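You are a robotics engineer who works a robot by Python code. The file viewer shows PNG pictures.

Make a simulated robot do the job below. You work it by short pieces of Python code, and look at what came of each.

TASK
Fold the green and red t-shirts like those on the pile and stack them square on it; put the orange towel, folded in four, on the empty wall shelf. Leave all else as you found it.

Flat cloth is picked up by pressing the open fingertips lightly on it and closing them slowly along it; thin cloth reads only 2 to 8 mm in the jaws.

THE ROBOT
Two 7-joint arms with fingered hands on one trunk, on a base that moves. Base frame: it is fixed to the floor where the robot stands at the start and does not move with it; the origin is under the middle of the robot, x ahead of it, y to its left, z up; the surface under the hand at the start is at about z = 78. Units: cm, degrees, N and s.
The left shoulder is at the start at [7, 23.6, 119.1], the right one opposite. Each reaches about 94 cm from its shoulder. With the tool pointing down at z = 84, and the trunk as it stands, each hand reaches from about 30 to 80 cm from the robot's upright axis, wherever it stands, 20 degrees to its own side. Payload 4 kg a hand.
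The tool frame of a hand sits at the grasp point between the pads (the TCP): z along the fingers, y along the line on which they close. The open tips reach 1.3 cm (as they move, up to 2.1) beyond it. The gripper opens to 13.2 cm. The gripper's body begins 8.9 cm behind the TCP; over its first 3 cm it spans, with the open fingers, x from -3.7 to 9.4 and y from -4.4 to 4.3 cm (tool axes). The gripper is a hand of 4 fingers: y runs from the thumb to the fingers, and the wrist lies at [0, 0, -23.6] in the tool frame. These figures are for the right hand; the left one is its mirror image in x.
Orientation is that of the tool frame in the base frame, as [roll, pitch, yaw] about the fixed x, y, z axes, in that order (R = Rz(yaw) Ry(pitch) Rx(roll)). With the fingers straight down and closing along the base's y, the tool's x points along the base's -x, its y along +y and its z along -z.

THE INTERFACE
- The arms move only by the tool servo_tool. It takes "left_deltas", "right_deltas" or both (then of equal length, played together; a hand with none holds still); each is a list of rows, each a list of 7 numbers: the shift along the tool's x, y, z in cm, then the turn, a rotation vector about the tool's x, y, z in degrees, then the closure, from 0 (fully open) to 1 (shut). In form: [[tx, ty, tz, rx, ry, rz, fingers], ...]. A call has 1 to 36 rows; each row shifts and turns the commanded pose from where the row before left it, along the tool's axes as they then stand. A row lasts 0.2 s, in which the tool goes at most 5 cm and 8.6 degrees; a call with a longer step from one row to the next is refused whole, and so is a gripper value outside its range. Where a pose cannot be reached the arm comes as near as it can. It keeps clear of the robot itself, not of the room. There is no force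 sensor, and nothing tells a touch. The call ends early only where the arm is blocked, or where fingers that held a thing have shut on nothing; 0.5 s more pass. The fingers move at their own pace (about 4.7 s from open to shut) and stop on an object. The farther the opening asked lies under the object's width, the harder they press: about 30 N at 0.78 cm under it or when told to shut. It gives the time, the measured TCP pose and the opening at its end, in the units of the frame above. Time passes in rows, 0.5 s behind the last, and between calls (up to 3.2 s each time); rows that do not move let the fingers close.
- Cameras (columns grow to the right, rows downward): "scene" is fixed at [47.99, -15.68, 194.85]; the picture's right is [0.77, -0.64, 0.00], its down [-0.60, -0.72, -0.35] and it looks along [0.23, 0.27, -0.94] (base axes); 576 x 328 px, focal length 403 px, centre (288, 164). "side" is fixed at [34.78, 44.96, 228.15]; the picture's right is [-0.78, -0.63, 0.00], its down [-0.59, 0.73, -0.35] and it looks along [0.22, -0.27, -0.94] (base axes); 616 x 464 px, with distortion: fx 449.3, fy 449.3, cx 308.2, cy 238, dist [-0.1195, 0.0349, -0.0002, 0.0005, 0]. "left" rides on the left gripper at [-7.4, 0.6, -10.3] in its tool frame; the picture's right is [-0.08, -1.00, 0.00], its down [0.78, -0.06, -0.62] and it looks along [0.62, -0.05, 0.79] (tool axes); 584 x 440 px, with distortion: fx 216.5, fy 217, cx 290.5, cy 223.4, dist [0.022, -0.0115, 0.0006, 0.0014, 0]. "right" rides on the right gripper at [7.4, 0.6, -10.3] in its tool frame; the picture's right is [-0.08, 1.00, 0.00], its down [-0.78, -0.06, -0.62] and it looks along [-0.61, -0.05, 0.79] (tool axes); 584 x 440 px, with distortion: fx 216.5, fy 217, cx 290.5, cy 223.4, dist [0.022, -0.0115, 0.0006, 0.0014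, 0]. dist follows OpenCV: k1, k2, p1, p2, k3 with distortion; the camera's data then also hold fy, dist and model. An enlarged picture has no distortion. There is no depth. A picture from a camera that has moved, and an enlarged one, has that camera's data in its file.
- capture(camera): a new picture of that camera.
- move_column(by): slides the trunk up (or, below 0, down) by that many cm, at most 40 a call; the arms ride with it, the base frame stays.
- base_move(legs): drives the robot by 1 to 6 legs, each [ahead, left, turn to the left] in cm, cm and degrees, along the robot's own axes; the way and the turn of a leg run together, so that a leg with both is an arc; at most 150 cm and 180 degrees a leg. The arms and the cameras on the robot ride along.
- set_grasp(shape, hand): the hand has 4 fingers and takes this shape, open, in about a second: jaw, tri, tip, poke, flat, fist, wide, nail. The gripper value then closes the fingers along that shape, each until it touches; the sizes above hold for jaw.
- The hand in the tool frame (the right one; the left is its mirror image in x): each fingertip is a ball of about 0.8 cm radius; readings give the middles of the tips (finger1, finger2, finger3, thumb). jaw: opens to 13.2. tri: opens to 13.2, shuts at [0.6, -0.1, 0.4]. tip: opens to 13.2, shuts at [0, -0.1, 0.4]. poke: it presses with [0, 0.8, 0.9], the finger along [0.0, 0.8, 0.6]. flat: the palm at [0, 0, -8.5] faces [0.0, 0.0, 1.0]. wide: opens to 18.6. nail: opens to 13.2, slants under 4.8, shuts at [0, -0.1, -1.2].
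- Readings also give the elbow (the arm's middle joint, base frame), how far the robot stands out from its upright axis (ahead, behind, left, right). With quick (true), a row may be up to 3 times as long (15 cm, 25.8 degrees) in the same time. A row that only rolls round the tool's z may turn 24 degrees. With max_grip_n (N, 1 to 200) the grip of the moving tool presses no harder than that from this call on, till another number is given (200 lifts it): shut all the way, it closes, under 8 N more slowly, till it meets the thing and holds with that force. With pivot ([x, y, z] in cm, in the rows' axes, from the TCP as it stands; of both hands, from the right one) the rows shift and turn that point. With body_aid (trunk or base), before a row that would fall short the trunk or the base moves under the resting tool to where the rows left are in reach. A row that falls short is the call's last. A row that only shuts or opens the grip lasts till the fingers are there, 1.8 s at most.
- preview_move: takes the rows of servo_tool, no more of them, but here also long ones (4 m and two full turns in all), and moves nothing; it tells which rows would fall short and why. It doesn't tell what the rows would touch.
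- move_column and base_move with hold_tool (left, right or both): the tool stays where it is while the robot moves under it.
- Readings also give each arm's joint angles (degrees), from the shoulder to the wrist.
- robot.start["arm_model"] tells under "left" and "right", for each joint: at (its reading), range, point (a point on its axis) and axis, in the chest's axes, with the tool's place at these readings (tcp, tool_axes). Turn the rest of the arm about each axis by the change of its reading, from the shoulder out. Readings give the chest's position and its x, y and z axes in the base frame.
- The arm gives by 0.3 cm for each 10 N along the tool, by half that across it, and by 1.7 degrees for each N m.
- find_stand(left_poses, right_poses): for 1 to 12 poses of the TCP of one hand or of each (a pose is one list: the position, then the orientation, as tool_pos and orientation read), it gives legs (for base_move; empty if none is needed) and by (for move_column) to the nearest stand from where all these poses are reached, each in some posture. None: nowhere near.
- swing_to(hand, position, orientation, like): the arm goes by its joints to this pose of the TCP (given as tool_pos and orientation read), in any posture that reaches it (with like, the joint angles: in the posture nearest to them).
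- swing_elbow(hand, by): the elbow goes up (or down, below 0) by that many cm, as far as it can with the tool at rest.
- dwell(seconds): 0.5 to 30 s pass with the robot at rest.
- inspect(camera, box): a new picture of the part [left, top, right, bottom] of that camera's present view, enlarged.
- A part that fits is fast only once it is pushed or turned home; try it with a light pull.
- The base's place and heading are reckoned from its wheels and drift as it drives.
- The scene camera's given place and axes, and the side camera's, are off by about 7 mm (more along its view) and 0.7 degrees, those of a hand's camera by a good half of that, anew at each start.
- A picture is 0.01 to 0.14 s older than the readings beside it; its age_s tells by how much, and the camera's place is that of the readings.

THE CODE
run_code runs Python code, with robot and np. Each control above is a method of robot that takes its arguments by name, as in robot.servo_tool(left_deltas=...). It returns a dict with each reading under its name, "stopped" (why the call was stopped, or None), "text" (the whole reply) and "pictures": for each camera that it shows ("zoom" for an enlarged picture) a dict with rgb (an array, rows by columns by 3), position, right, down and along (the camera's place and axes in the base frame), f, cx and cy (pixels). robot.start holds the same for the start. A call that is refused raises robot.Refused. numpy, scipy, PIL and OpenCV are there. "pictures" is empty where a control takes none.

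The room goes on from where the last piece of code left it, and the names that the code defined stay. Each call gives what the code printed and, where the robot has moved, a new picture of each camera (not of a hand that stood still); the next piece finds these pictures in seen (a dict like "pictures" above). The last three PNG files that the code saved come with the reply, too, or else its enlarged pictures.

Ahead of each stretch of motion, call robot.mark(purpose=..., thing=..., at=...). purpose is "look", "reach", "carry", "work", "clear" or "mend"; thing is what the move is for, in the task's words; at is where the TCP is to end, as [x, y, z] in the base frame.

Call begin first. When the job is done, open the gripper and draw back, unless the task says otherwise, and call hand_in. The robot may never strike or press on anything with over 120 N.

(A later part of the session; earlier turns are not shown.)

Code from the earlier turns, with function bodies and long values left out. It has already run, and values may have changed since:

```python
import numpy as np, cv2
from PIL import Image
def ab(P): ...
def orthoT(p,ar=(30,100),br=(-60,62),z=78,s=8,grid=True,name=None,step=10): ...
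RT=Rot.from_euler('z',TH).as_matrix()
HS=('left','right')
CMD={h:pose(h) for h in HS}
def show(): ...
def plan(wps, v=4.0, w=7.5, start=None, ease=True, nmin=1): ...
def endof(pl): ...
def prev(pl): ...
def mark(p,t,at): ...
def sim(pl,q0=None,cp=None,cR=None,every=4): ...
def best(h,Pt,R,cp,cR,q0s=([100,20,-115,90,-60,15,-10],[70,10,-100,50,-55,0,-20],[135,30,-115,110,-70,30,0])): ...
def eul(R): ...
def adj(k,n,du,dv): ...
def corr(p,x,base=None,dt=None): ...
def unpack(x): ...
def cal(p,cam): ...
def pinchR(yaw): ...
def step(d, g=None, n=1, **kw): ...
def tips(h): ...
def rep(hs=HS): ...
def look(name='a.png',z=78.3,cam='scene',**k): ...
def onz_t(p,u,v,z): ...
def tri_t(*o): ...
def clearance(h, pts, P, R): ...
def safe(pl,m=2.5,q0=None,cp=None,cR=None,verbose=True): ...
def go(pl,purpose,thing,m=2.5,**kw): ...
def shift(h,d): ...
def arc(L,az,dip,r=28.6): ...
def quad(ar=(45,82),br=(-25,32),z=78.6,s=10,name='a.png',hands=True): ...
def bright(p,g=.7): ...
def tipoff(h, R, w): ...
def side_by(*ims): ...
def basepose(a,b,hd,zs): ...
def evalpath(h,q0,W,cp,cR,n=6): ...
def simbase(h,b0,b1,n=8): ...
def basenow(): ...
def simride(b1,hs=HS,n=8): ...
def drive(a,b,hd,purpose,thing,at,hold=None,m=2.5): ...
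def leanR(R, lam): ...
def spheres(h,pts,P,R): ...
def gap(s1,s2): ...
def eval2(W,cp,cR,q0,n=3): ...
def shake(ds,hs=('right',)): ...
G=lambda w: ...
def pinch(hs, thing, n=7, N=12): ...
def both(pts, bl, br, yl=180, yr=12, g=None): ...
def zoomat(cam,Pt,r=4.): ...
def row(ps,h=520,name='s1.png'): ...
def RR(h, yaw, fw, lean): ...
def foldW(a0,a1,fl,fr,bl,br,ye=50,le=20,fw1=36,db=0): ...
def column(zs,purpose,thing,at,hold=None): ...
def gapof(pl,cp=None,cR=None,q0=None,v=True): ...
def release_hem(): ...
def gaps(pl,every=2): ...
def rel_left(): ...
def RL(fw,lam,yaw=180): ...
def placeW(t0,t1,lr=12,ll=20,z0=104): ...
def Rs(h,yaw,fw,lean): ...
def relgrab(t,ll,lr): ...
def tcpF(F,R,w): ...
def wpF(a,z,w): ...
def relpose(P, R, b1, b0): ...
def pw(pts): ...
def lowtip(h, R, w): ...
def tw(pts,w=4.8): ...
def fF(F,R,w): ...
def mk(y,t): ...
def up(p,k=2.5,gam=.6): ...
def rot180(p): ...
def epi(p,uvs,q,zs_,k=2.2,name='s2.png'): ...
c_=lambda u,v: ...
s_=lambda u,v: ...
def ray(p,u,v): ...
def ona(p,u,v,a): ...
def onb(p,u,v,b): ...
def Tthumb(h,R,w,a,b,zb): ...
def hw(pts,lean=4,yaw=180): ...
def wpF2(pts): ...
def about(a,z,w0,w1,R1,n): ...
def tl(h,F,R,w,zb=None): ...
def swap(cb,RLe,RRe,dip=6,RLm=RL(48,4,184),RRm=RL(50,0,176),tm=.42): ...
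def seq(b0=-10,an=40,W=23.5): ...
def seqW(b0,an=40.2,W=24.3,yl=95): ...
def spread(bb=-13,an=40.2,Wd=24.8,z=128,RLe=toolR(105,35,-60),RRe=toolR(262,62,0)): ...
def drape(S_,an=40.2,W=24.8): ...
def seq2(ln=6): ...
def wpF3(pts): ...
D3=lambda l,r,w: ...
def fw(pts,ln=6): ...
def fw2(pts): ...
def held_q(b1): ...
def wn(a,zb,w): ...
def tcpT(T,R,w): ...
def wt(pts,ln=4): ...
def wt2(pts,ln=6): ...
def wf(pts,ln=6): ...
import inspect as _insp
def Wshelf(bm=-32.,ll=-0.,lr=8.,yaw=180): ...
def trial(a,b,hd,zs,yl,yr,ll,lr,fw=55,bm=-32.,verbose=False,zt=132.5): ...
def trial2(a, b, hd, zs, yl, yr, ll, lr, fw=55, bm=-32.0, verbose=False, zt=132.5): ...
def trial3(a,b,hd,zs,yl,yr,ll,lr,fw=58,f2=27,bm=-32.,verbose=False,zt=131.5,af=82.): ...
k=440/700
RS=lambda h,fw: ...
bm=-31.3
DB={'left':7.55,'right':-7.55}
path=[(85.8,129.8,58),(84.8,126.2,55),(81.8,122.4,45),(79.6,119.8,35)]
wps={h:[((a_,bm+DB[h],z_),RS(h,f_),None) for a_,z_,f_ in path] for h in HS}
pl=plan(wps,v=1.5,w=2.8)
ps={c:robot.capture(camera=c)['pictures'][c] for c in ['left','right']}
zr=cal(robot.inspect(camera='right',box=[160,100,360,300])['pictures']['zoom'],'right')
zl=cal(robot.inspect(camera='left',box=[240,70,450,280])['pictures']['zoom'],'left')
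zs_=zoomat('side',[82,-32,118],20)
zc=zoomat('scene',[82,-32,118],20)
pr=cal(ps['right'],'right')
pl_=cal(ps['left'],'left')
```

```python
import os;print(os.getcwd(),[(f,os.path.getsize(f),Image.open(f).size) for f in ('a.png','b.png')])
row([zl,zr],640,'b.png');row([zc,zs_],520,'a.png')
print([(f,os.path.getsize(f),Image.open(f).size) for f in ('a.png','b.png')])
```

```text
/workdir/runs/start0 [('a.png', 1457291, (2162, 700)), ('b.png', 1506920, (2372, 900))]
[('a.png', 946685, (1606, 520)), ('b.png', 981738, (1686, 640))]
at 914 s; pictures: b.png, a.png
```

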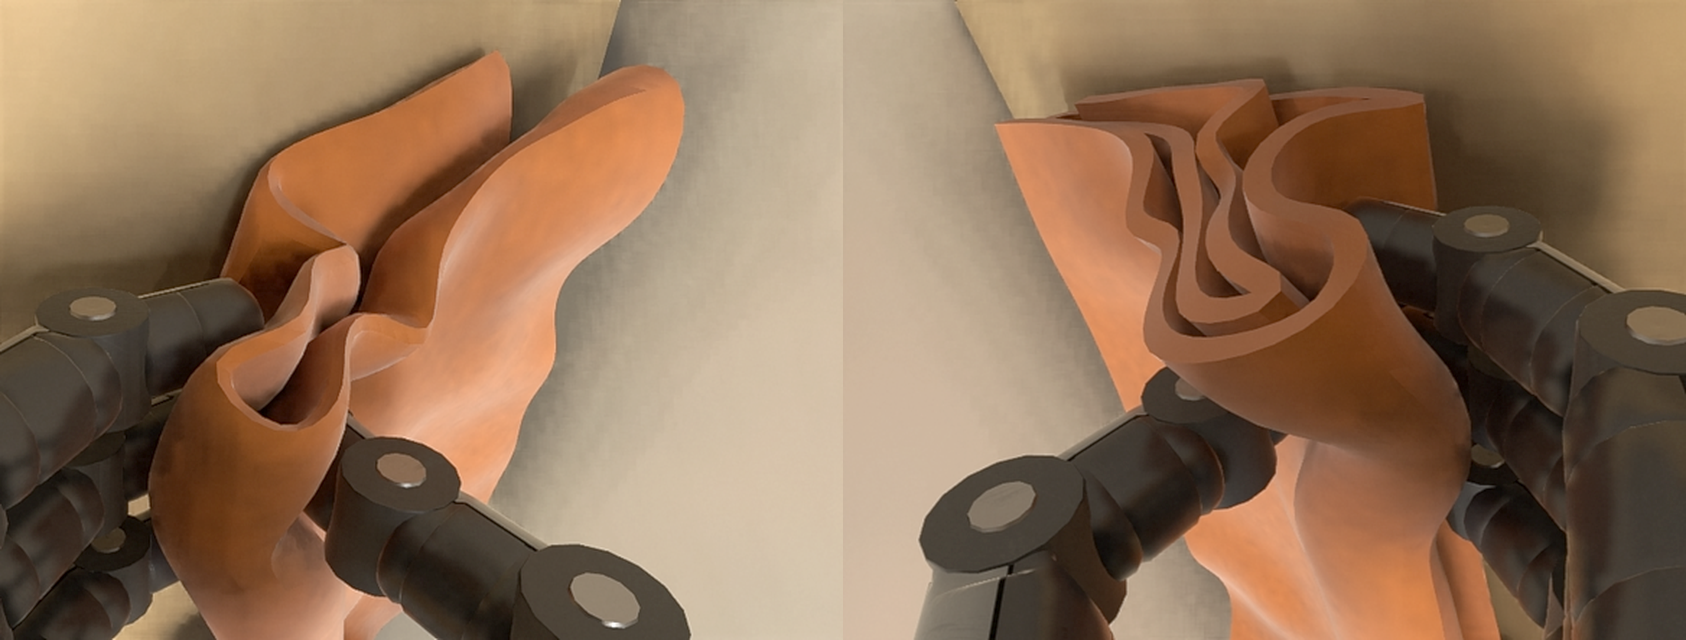

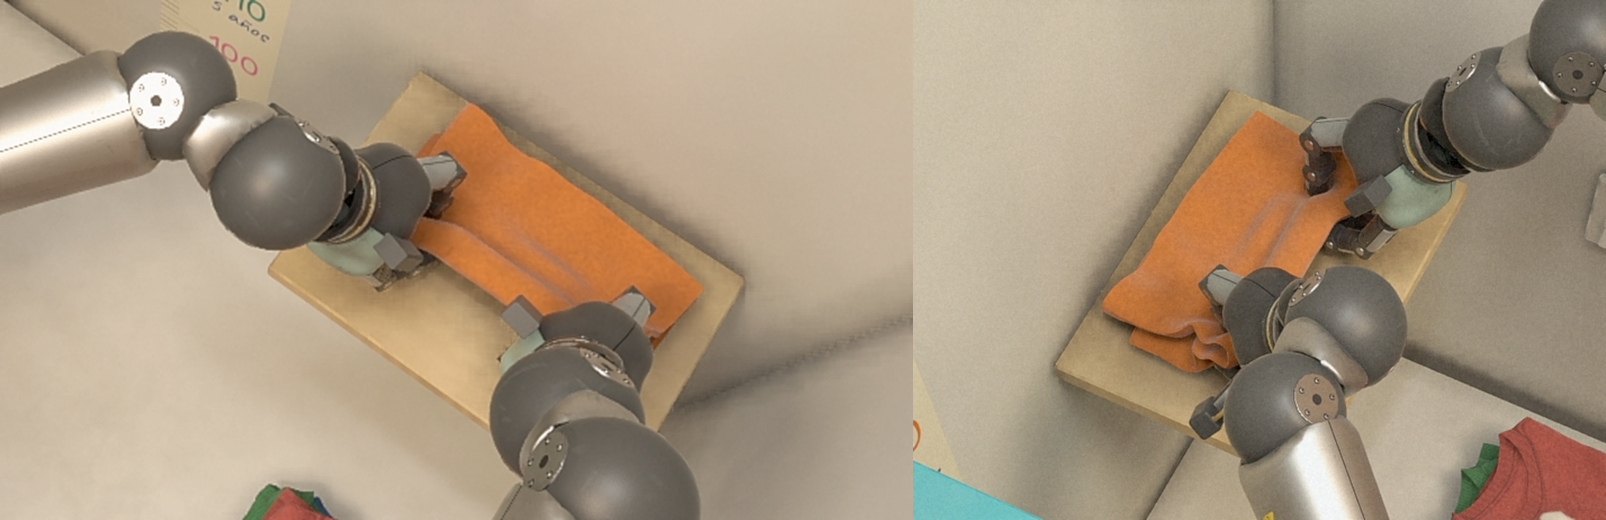

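```python
path=[(81.5,126.0,47),(86.5,129.4,57)]
wps={h:[((a_,bm+DB[h],z_),RS(h,f_),None) for a_,z_,f_ in path] for h in HS}
pl=plan(wps,v=2.0,w=3.5)
r=go(pl,'mend','orange towel',max_grip_n=14)
zr=cal(robot.inspect(camera='right',box=[190,50,420,280])['pictures']['zoom'],'right');zl=cal(robot.inspect(camera='left',box=[150,50,380,280])['pictures']['zoom'],'left')
row([zl,zr],640,'b.png')
```

```text
left least room 6.5 wallshelf row 1 ikerr 0.0 elbow b 9..12 end q [  75.    2.  -45.   54.  -36.  -54. -101.] el [ 49.  12. 133.]
right least room 6.6 wallshelf row 1 ikerr 0.0 elbow b -42..-40 end q [ 91.  20. -75.  50. -44. -25. -82.] el [ 33. -41. 141.]
8 rows: every row is in reach
left P [ 86.48 -23.72 129.41] cmd [ 86.5  -23.75 129.4 ] z [ 0.76 -0.37 -0.54] y [-0.55  0.09 -0.83] w 1.08 q [  76.    2.  -45.   55.  -37.  -55. -100.] el [ 49.  13. 133.]
right P [ 86.41 -38.71 129.46] cmd [ 86.5  -38.85 129.4 ] z [ 0.83 -0.14 -0.55] y [-0.53  0.12 -0.84] w 0.71 q [ 91.  22. -75.  52. -45. -26. -82.] el [ 33. -41. 141.]
t 916.2 chest [2.99, 2.87, 139.84] base [2.34, 2.91, -4.0] out [94.0, 29.0, 31.0, 41.0]
at 917 s; pictures: scene, right, left, side, b.png
```

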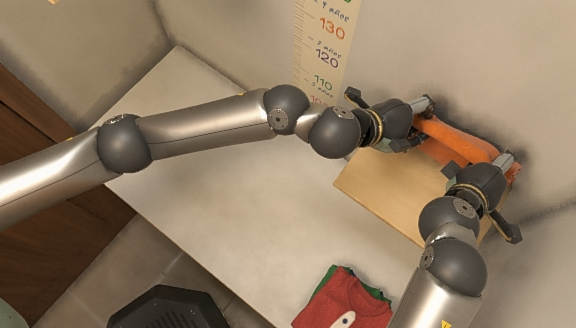

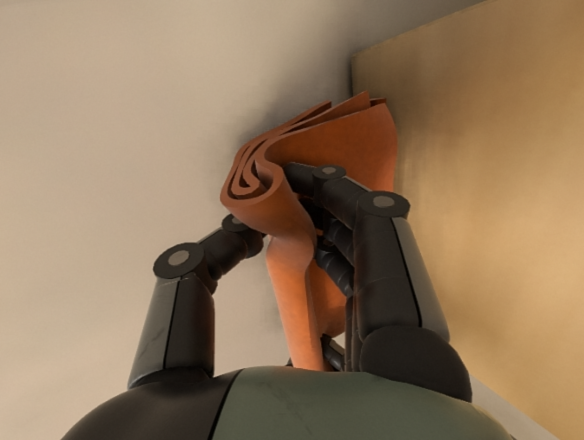

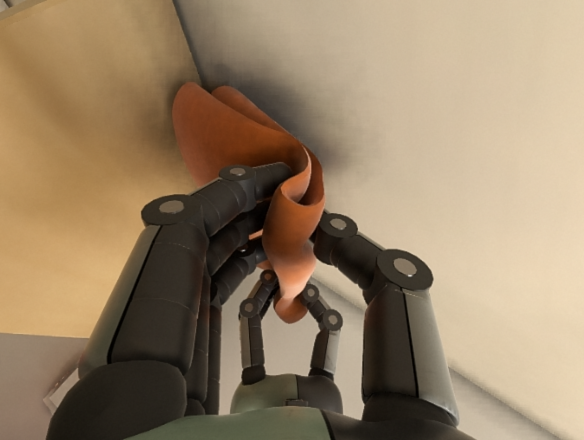

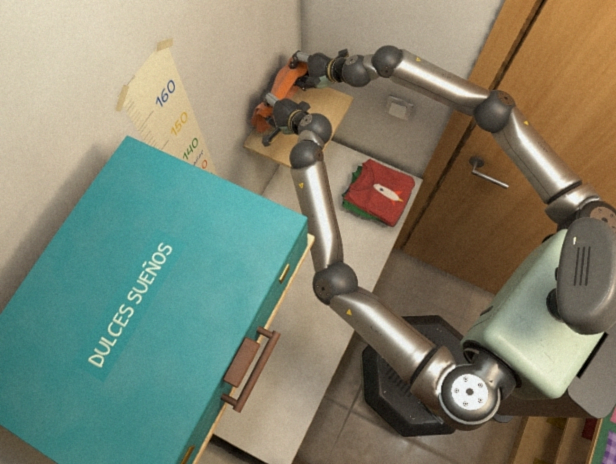

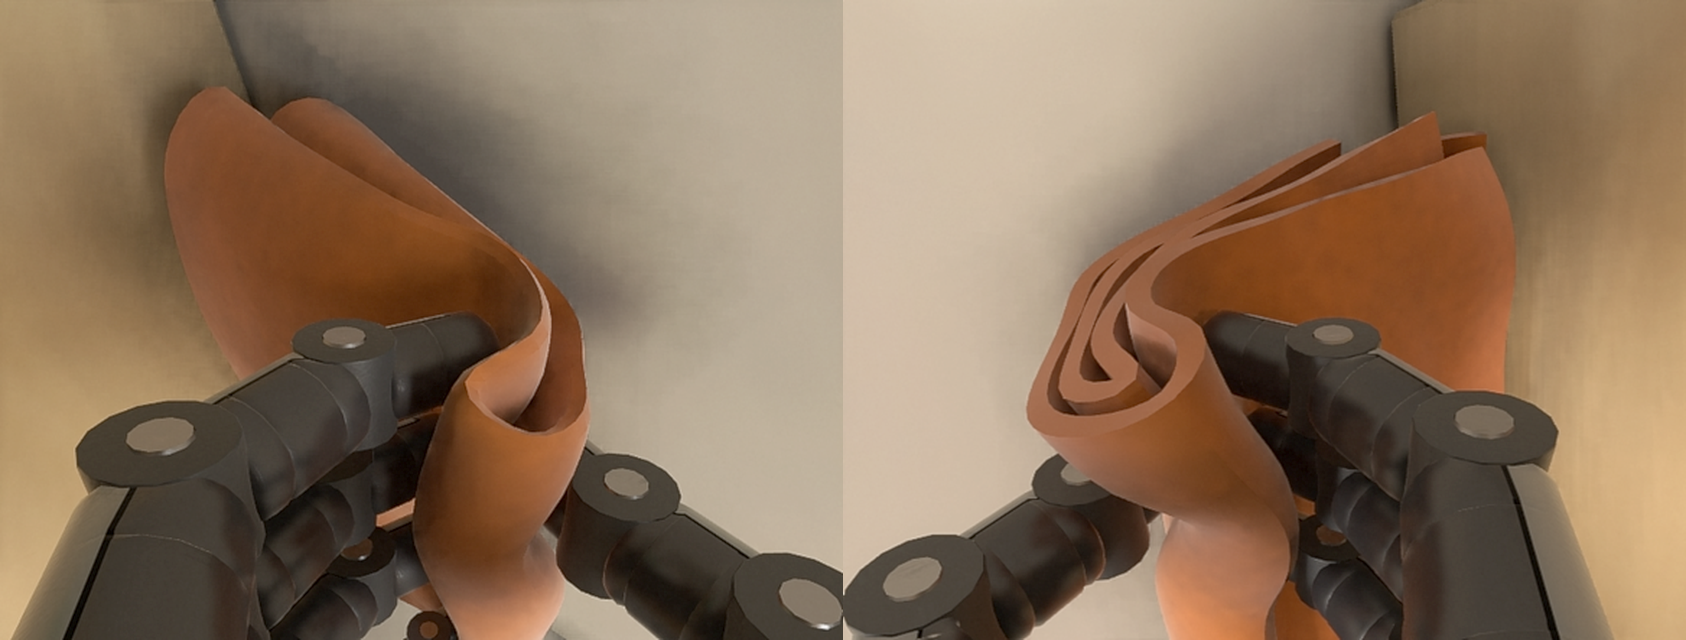

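```python
wl=int(640*zl['rgb'].shape[1]/zl['rgb'].shape[0]);kl=zl['rgb'].shape[0]/640;kr=zr['rgb'].shape[0]/640
print(wl,ab(np.array(zl['position'])).round(1),ab(np.array(zr['position'])).round(1))
for uv in [(210,88),(178,115),(165,170),(180,260),(235,370)]: print('L',uv,[onz_t(zl,uv[0]*kl,uv[1]*kl,z_).round(1) for z_ in (118,119.5)])
for uv in [(1483,148),(1505,200),(1515,260),(1505,385),(1487,133),(1435,112),(1340,142)]: print('R',uv,[onz_t(zr,(uv[0]-wl)*kr,uv[1]*kr,z_).round(1) for z_ in (117,118,119.5)])
```

```text
843 [ 81.3 -13.2 133.5] [ 75.8 -44.6 134.3]
L (210, 88) [array([ 90.5, -21.4, 118. ]), array([ 89.6, -20.6, 119.5])]
L (178, 115) [array([ 89.4, -21.6, 118. ]), array([ 88.6, -20.8, 119.5])]
L (165, 170) [array([ 88.4, -22.5, 118. ]), array([ 87.7, -21.6, 119.5])]
L (180, 260) [array([ 87.6, -24.7, 118. ]), array([ 86.9, -23.6, 119.5])]
L (235, 370) [array([ 87.3, -29.2, 118. ]), array([ 86.7, -27.6, 119.5])]
R (1483, 148) [array([ 89.2, -42.9, 117. ]), array([ 88.4, -43. , 118. ]), array([ 87.2, -43.2, 119.5])]
R (1505, 200) [array([ 88.4, -41.5, 117. ]), array([ 87.7, -41.6, 118. ]), array([ 86.6, -41.9, 119.5])]
R (1515, 260) [array([ 88. , -39.8, 117. ]), array([ 87.3, -40. , 118. ]), array([ 86.2, -40.5, 119.5])]
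R (1505, 385) [array([ 88.2, -35.6, 117. ]), array([ 87.5, -36.1, 118. ]), array([ 86.4, -36.9, 119.5])]
R (1487, 133) [array([ 89. , -43.3, 117. ]), array([ 88.3, -43.4, 118. ]), array([ 87.1, -43.5, 119.5])]
R (1435, 112) [array([ 90.9, -44.1, 117. ]), array([ 90. , -44.1, 118. ]), array([ 88.7, -44.2, 119.5])]
R (1340, 142) [array([ 95.3, -43.7, 117. ]), array([ 94.2, -43.8, 118. ]), array([ 92.5, -43.8, 119.5])]
at 917 s; pictures: none, as the robot has not moved
```

```python
path=[(86.0,127.3,54),(83.3,126.1,47),(80.3,124.1,42),(78.3,121.7,37),(77.6,119.8,33)]
wps={h:[((a_,bm+DB[h],z_),RS(h,f_),None) for a_,z_,f_ in path] for h in HS}
pl=plan(wps,v=1.1,w=2.6)
r=go(pl,'mend','orange towel',max_grip_n=14)
zr=cal(robot.inspect(camera='right',box=[140,80,380,320])['pictures']['zoom'],'right');zl=cal(robot.inspect(camera='left',box=[220,60,460,300])['pictures']['zoom'],'left')
row([zl,zr],640,'b.png')
zs_=zoomat('side',[82,-32,118],20);zc=zoomat('scene',[82,-32,118],20);row([zc,zs_],520,'a.png')
```

```text
left least room 5.8 wallshelf row 14 ikerr 0.0 elbow b 8..12 end q [ 72.  -7. -26.  47. -63. -69. -90.] el [ 47.   8. 132.]
right least room 5.9 wallshelf row 14 ikerr 0.0 elbow b -42..-40 end q [ 90.  20. -73.  47. -69. -21. -76.] el [ 33. -41. 141.]
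14 rows: every row is in reach
left P [ 77.55 -23.79 119.91] cmd [ 77.6  -23.75 119.8 ] z [ 0.48 -0.3  -0.82] y [-0.81  0.2  -0.55] w 1.1 q [ 71.  -8. -26.  48. -63. -70. -91.] el [ 46.   8. 131.]
right P [ 77.55 -38.76 120.09] cmd [ 77.6  -38.85 119.8 ] z [ 0.55 -0.08 -0.83] y [-0.81  0.18 -0.55] w 0.76 q [ 90.  22. -73.  49. -70. -21. -75.] el [ 33. -41. 141.]
t 920.5 chest [2.9, 2.85, 139.92] base [2.34, 2.91, -4.0] out [86.0, 29.0, 30.0, 41.0]
at 920 s; pictures: scene, right, left, side, b.png, a.png
```

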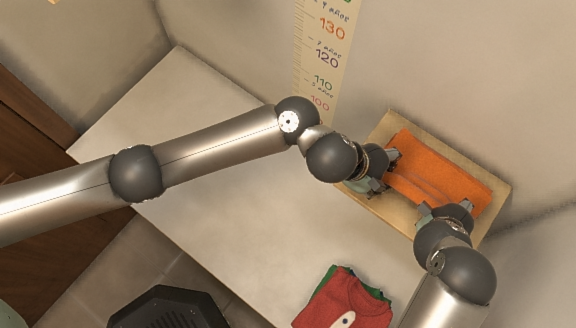

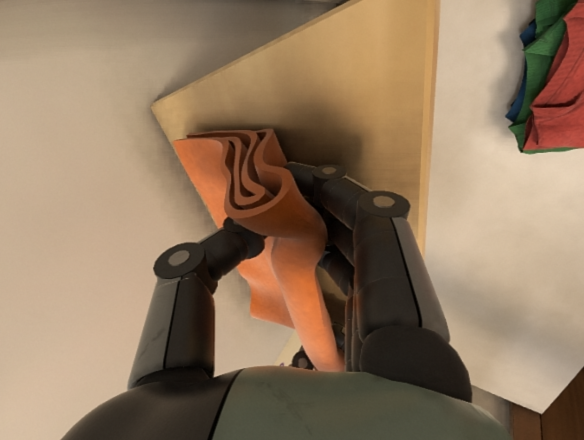

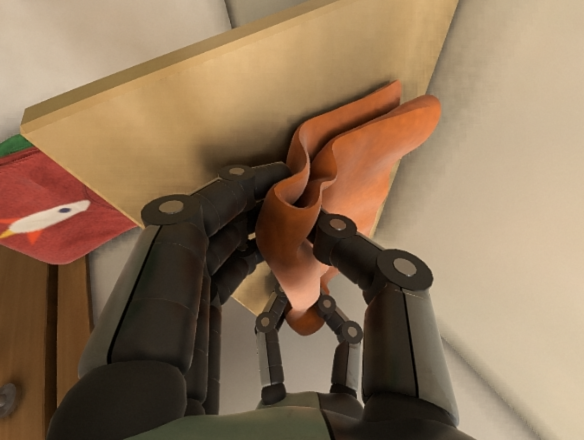

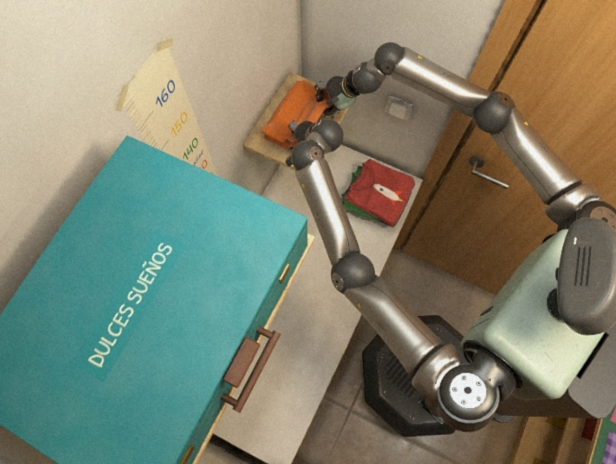

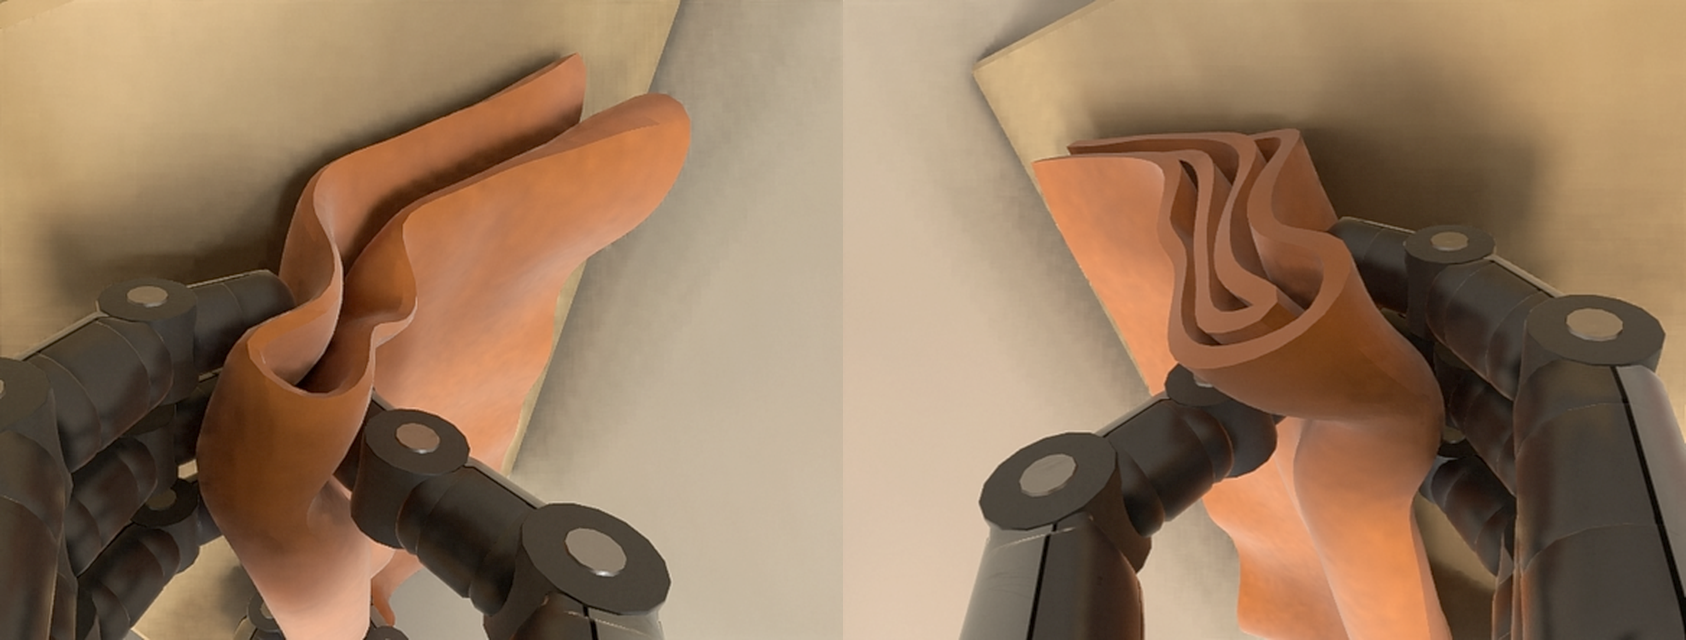

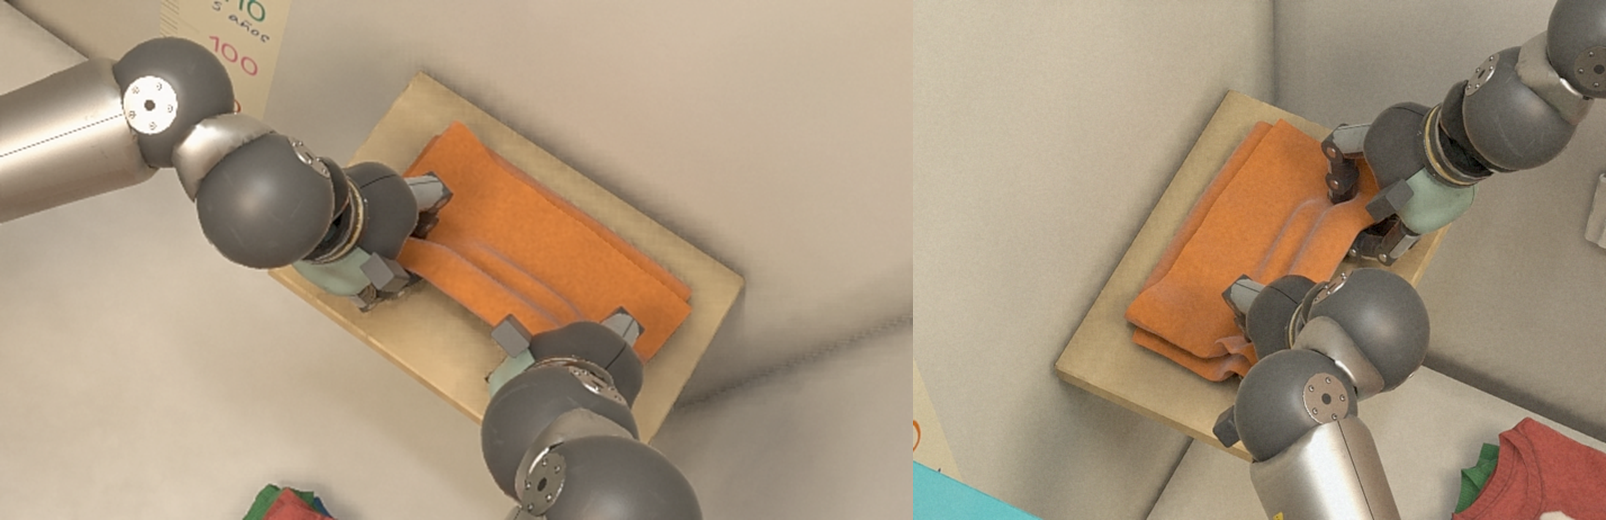

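```python
wps={}
for h in HS:
    P0,R0=CMD[h][:2];M=RT.T@R0
    T0=P0+M@np.array([0,-1.5,.4])
    L=[]
    for w_,da,zb,f_ in ((1.6,-.3,117.2,33),(3.5,-.5,116.7,32),(6.0,-.8,116.7,31),(7.5,-1.0,116.8,31)):
        R=RS(h,f_);P=tcpT(T0+[da,0,0],R,w_);P[2]=zb-lowtip(h,R,w_)[2];L.append((P,R,G(w_)))
        print(h,w_,P.round(1),'finger',(P+RT.T@R@np.array([0,w_/2+.78,.5])).round(1),'thumb',(P+RT.T@R@np.array([0,-w_/2-1,.4])).round(1))
    wps[h]=L
pl=plan(wps,v=.45,w=2,ease=False)
for h in HS:
    # the fingers start from the towel's thickness, not from shut
    g=pl[h][2];g[1:]=np.minimum(g[1:],G(1.1))
print(pl['left'][2].round(2));print(safe(pl),prev(pl))
```

```text
left 1.6 [ 77.1 -23.7 119.6] finger [ 76.  -23.5 118.3] thumb [ 78.7 -24.2 120.3]
left 3.5 [ 76.1 -23.5 119.6] finger [ 74.2 -23.1 117.8] thumb [ 78.5 -24.2 120.7]
left 6.0 [ 74.7 -23.2 120.2] finger [ 71.8 -22.6 117.8] thumb [ 78.2 -24.2 121.9]
left 7.5 [ 73.9 -23.1 120.7] finger [ 70.3 -22.2 117.9] thumb [ 78.  -24.2 122.8]
right 1.6 [ 77.1 -38.8 119.4] finger [ 76.  -38.5 118.1] thumb [ 78.7 -39.2 120. ]
right 3.5 [ 76.1 -38.6 119.3] finger [ 74.2 -38.2 117.6] thumb [ 78.5 -39.2 120.5]
right 6.0 [ 74.7 -38.4 120. ] finger [ 71.8 -37.7 117.6] thumb [ 78.2 -39.2 121.7]
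right 7.5 [ 73.9 -38.2 120.4] finger [ 70.3 -37.4 117.7] thumb [ 78.  -39.2 122.5]
[1.   0.92 0.86 0.8  0.74 0.69 0.63 0.58 0.53 0.48 0.43]
left least room 5.6 wallshelf row 2 ikerr 0.0 elbow b 7..8 end q [ 68. -11. -17.  52. -77. -79. -81.] el [ 46.   7. 130.]
right least room 5.5 wallshelf row 2 ikerr 0.0 elbow b -43..-41 end q [ 89.  25. -71.  58. -76. -23. -68.] el [ 31. -43. 140.]
10 rows: every row is in reach
True True
at 920 s; pictures: scene, side
```

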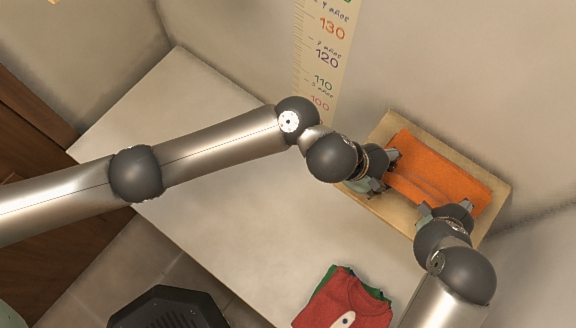

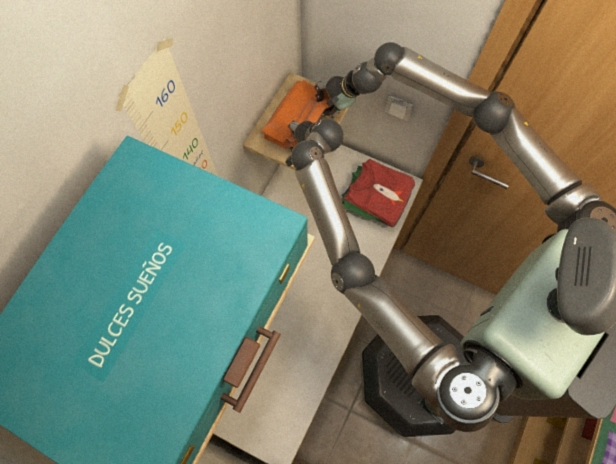

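```python
pl=plan(wps,v=.35,w=2,ease=False)
for h in HS:
    g=pl[h][2];g[1:]=np.minimum(g[1:],G(1.1))
r=go(pl,'clear','orange towel')
zs_=zoomat('side',[82,-32,118],20);zc=zoomat('scene',[82,-32,118],20);row([zc,zs_],520,'a.png')
ps={c:robot.capture(camera=c)['pictures'][c] for c in ['left','right']}
row([ps['left'],ps['right']],700,'b.png')
```

```text
left least room 5.6 wallshelf row 2 ikerr 0.0 elbow b 7..8 end q [ 68. -11. -17.  52. -77. -79. -81.] el [ 46.   7. 130.]
right least room 5.5 wallshelf row 2 ikerr 0.0 elbow b -43..-41 end q [ 89.  25. -71.  58. -76. -23. -68.] el [ 31. -43. 140.]
13 rows: every row is in reach
left P [ 73.84 -22.83 120.74] cmd [ 73.88 -23.06 120.69] z [ 0.45 -0.29 -0.84] y [-0.83  0.21 -0.52] w 7.43 q [ 68. -11. -16.  53. -80. -80. -79.] el [ 45.   7. 130.]
right P [ 73.71 -38.09 120.57] cmd [ 73.87 -38.24 120.44] z [ 0.51 -0.08 -0.85] y [-0.83  0.19 -0.52] w 7.57 q [ 89.  26. -71.  60. -76. -23. -67.] el [ 31. -43. 141.]
t 924.2 chest [2.91, 2.81, 139.91] base [2.34, 2.91, -4.0] out [85.0, 29.0, 30.0, 44.0]
at 924 s; pictures: scene, right, left, side, a.png, b.png
```

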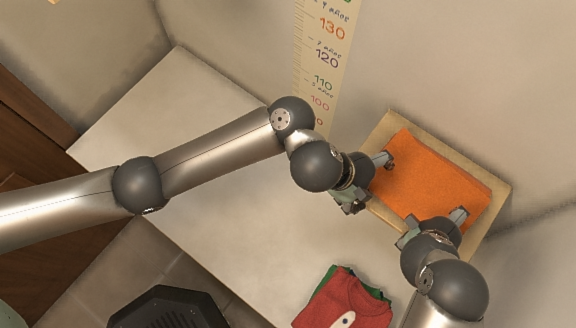

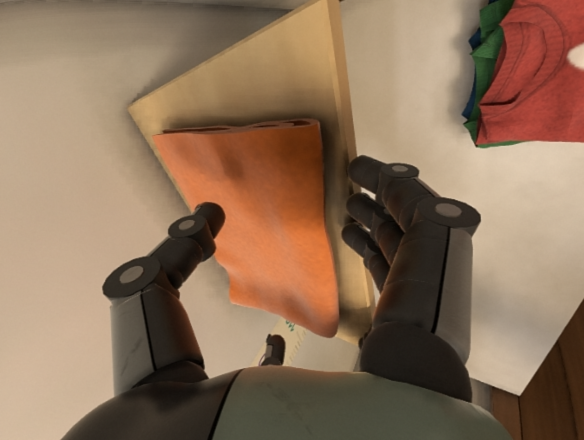

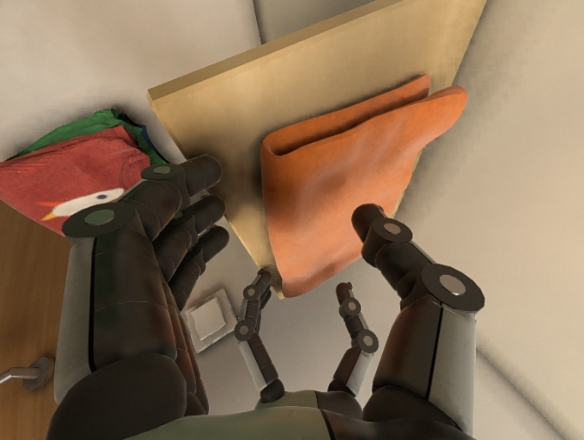

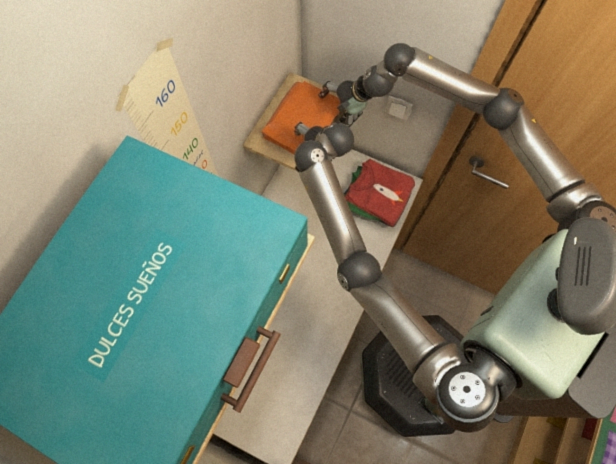

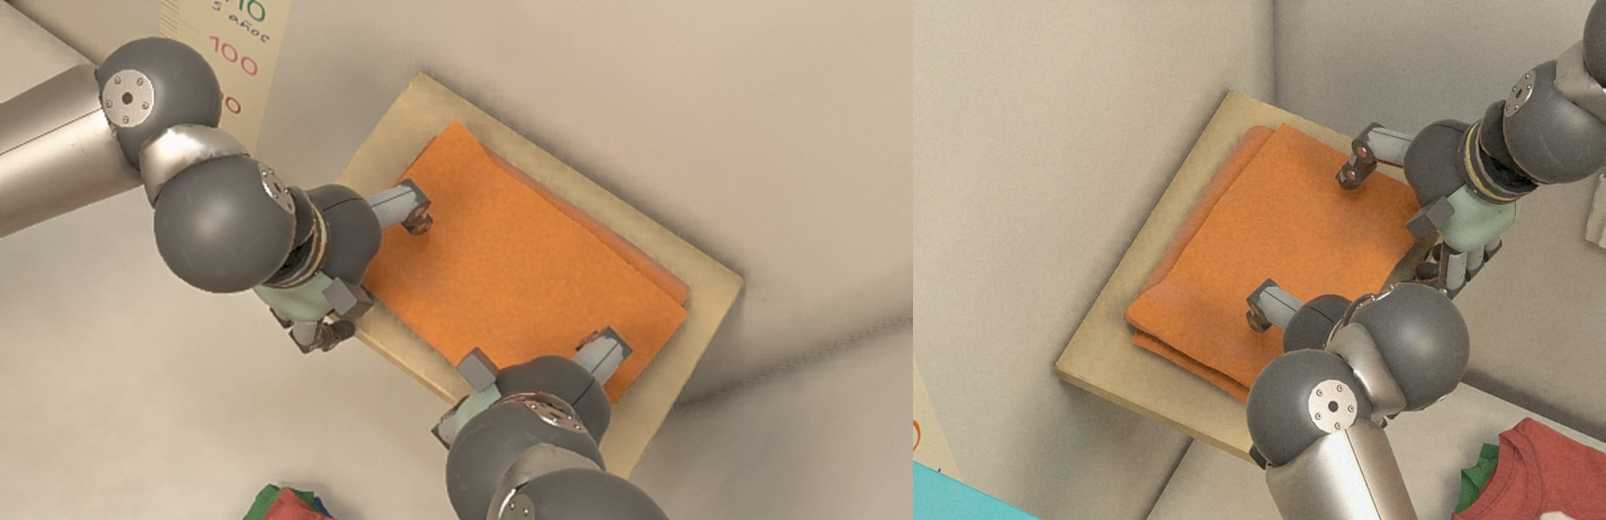

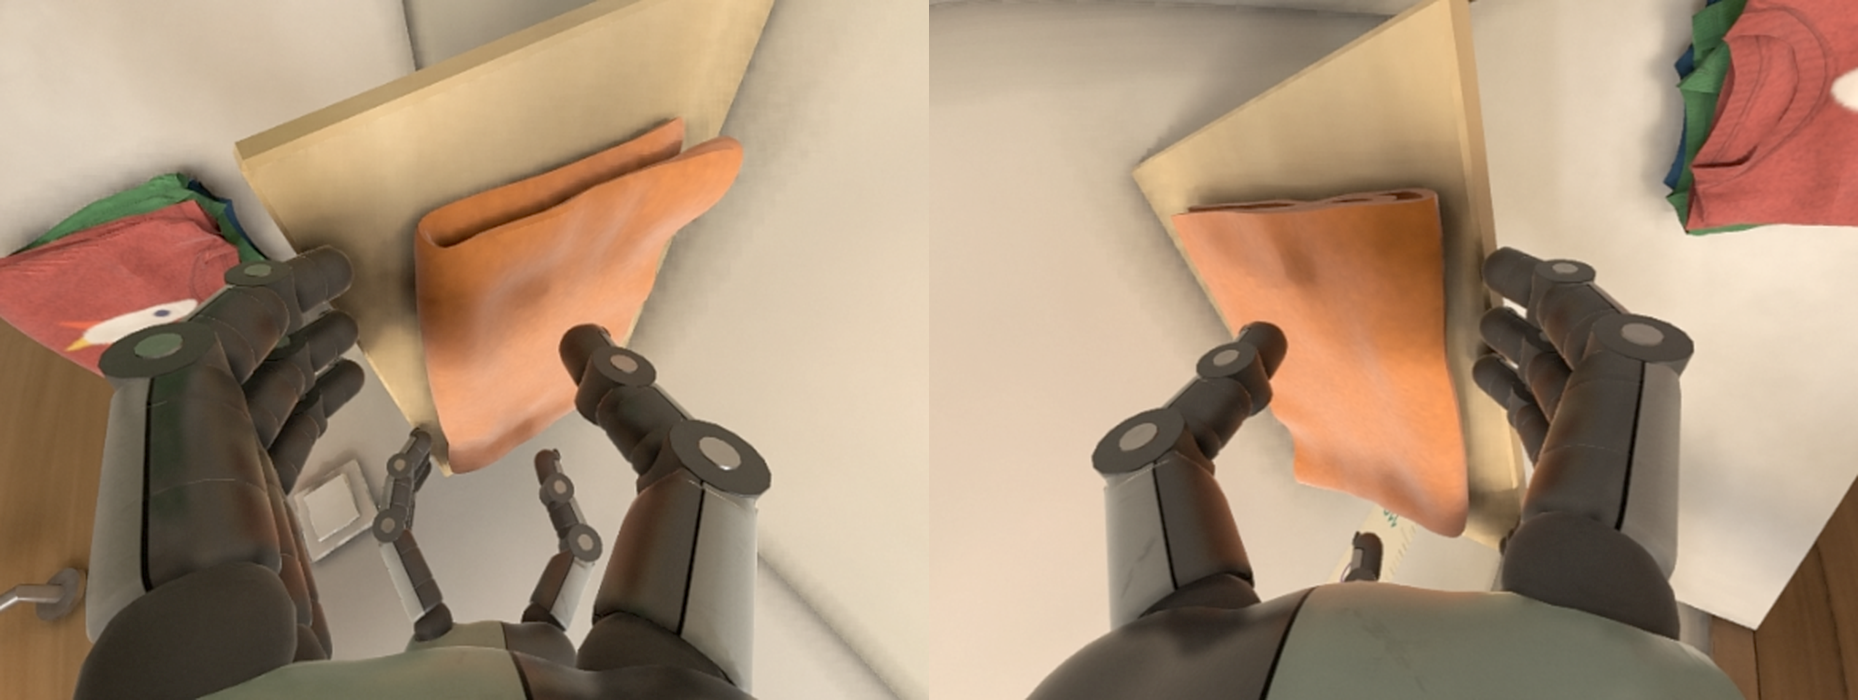

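```python
Pe,_=relpose(CMD['right'][0],CMD['right'][1],basenow(),np.array([-17,4,-3,140.]));print(Pe)
drive(-17,4,-3,'clear','orange towel',Pe);show()
zs_=zoomat('side',[82,-32,117],18);zc=zoomat('scene',[82,-32,117],18);row([zc,zs_],560,'a.png')
zs2=zoomat('side',[53,-38,86],18);zc2=zoomat('scene',[53,-38,86],18);row([zc2,zs2],520,'b.png')
```

```text
[ 61.25 -19.73 120.44]
left riding: room 7.5 wallshelf tcp [ 57.4  -4.9 121.3]
right riding: room 5.7 rightwall tcp [ 60.6 -19.9 121.2]
base [-16.63   3.86  -2.7  139.89]
left P [ 57.69  -4.67 120.84] cmd [ 57.69  -4.67 120.84] z [ 0.51 -0.18 -0.84] y [-0.86  0.02 -0.52] w 7.47 q [ 68. -11. -16.  53. -80. -80. -79.] el [ 23.  18. 130.]
right P [ 61.02 -19.5  120.61] cmd [ 61.02 -19.5  120.61] z [ 0.52  0.04 -0.85] y [-0.85 -0.   -0.52] w 7.59 q [ 89.  26. -71.  61. -76. -23. -67.] el [ 21. -34. 140.]
t 926.4 chest [-17.0, 0.33, 139.89] base [-17.07, 0.35, 9.2] out [85.0, 29.0, 30.0, 44.0]
at 926 s; pictures: scene, right, left, side, a.png, b.png
```

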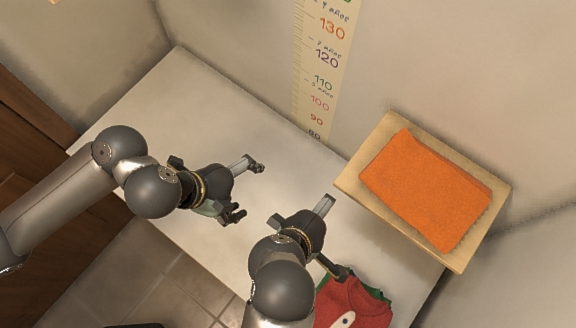

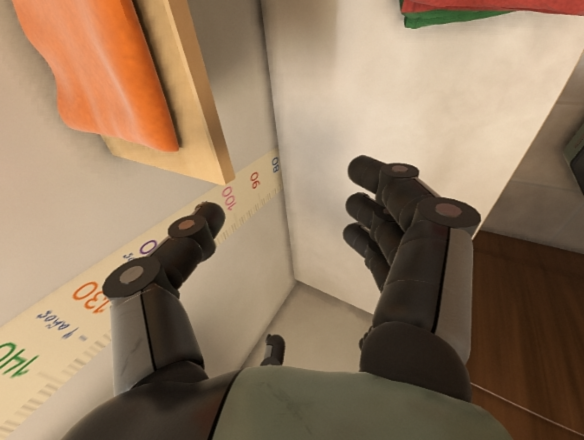

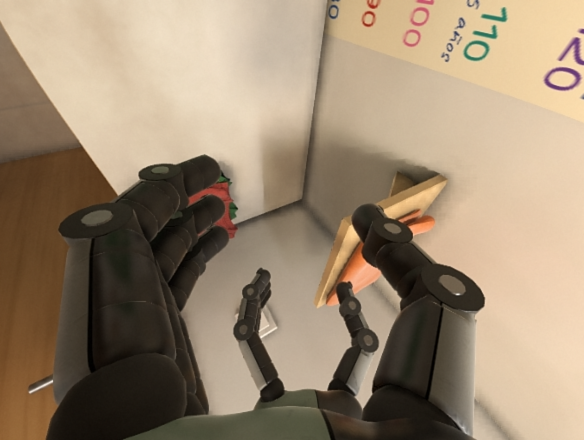

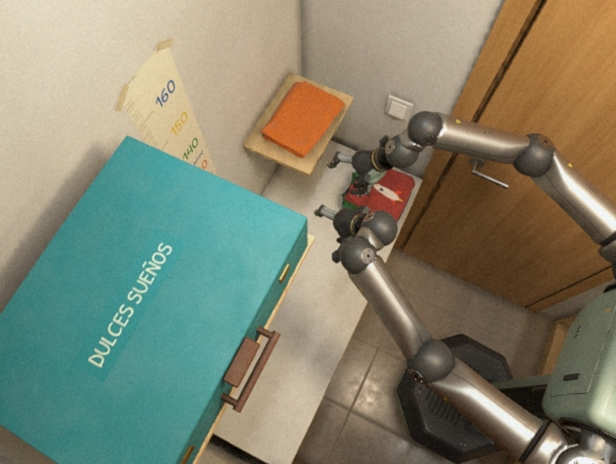

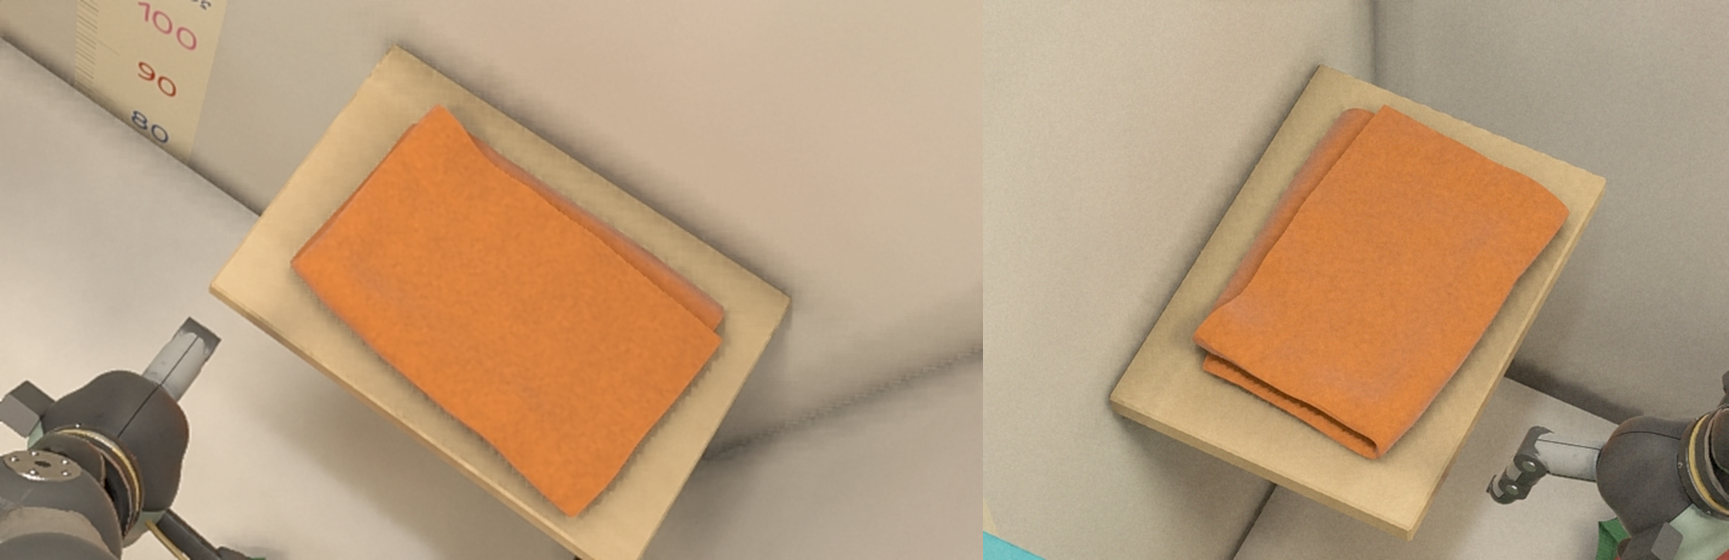

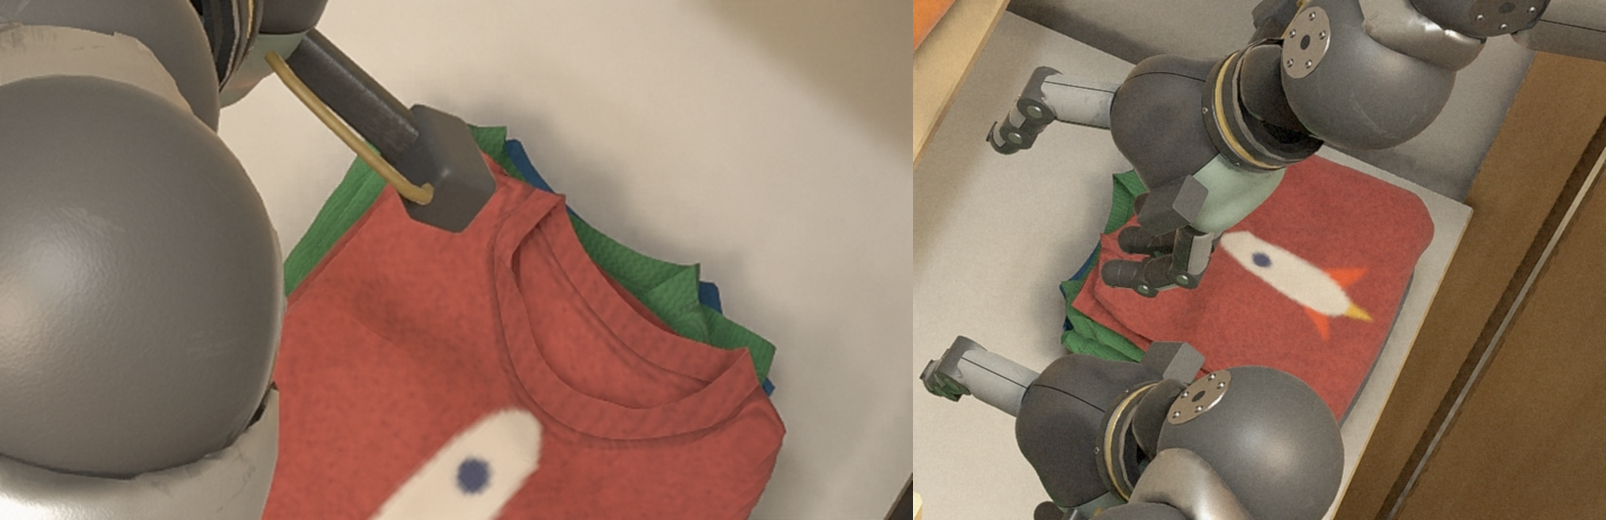

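```python
wps={'left':[((45,14,114),Rs('left',178,38,6),0.)],'right':[((46,-6,114),Rs('right',180,38,5),0.)]}
pl=plan(wps,v=2.2,w=4)
r=go(pl,'clear','orange towel',m=4)
zs2=zoomat('side',[53,-38,86],18);zc2=zoomat('scene',[53,-38,86],18);row([zc2,zs2],520,'b.png')
zs_=zoomat('side',[82,-32,117],18);zc=zoomat('scene',[82,-32,117],18)
row([orthoT(zc,(68,96),(-52,-13),z=117.3,s=20,step=5),orthoT(zs_,(68,96),(-52,-13),z=117.3,s=20,step=5)],560,'a.png')
```

```text
left least room 12.7 highshelf row 1 ikerr 0.0 elbow b 13..18 end q [  23.  -23.   14.  116.  -64. -104. -135.] el [  6.  13. 111.]
right least room 12.4 rightwall row 7 ikerr 0.0 elbow b -37..-35 end q [ 77.  28. -73. 104. -83. -42. -27.] el [ 20. -36. 134.]
12 rows: every row is in reach
left P [ 45.08  14.01 113.91] cmd [ 45.  14. 114.] z [ 0.61 -0.12 -0.78] y [-0.79 -0.   -0.61] w 13.2 q [  18.   -9.   -3.  119.  -23. -100. -154.] el [  5.  21. 108.]
right P [ 46.1   -6.03 113.94] cmd [ 46.  -6. 114.] z [ 0.62  0.08 -0.78] y [-0.79  0.03 -0.62] w 13.16 q [ 90.  30. -89. 107. -74. -35. -22.] el [ 20. -36. 140.]
t 931.2 chest [-17.01, 0.42, 139.92] base [-17.06, 0.35, 9.2] out [71.0, 29.0, 30.0, 44.0]
at 931 s; pictures: scene, right, left, side, b.png, a.png
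```

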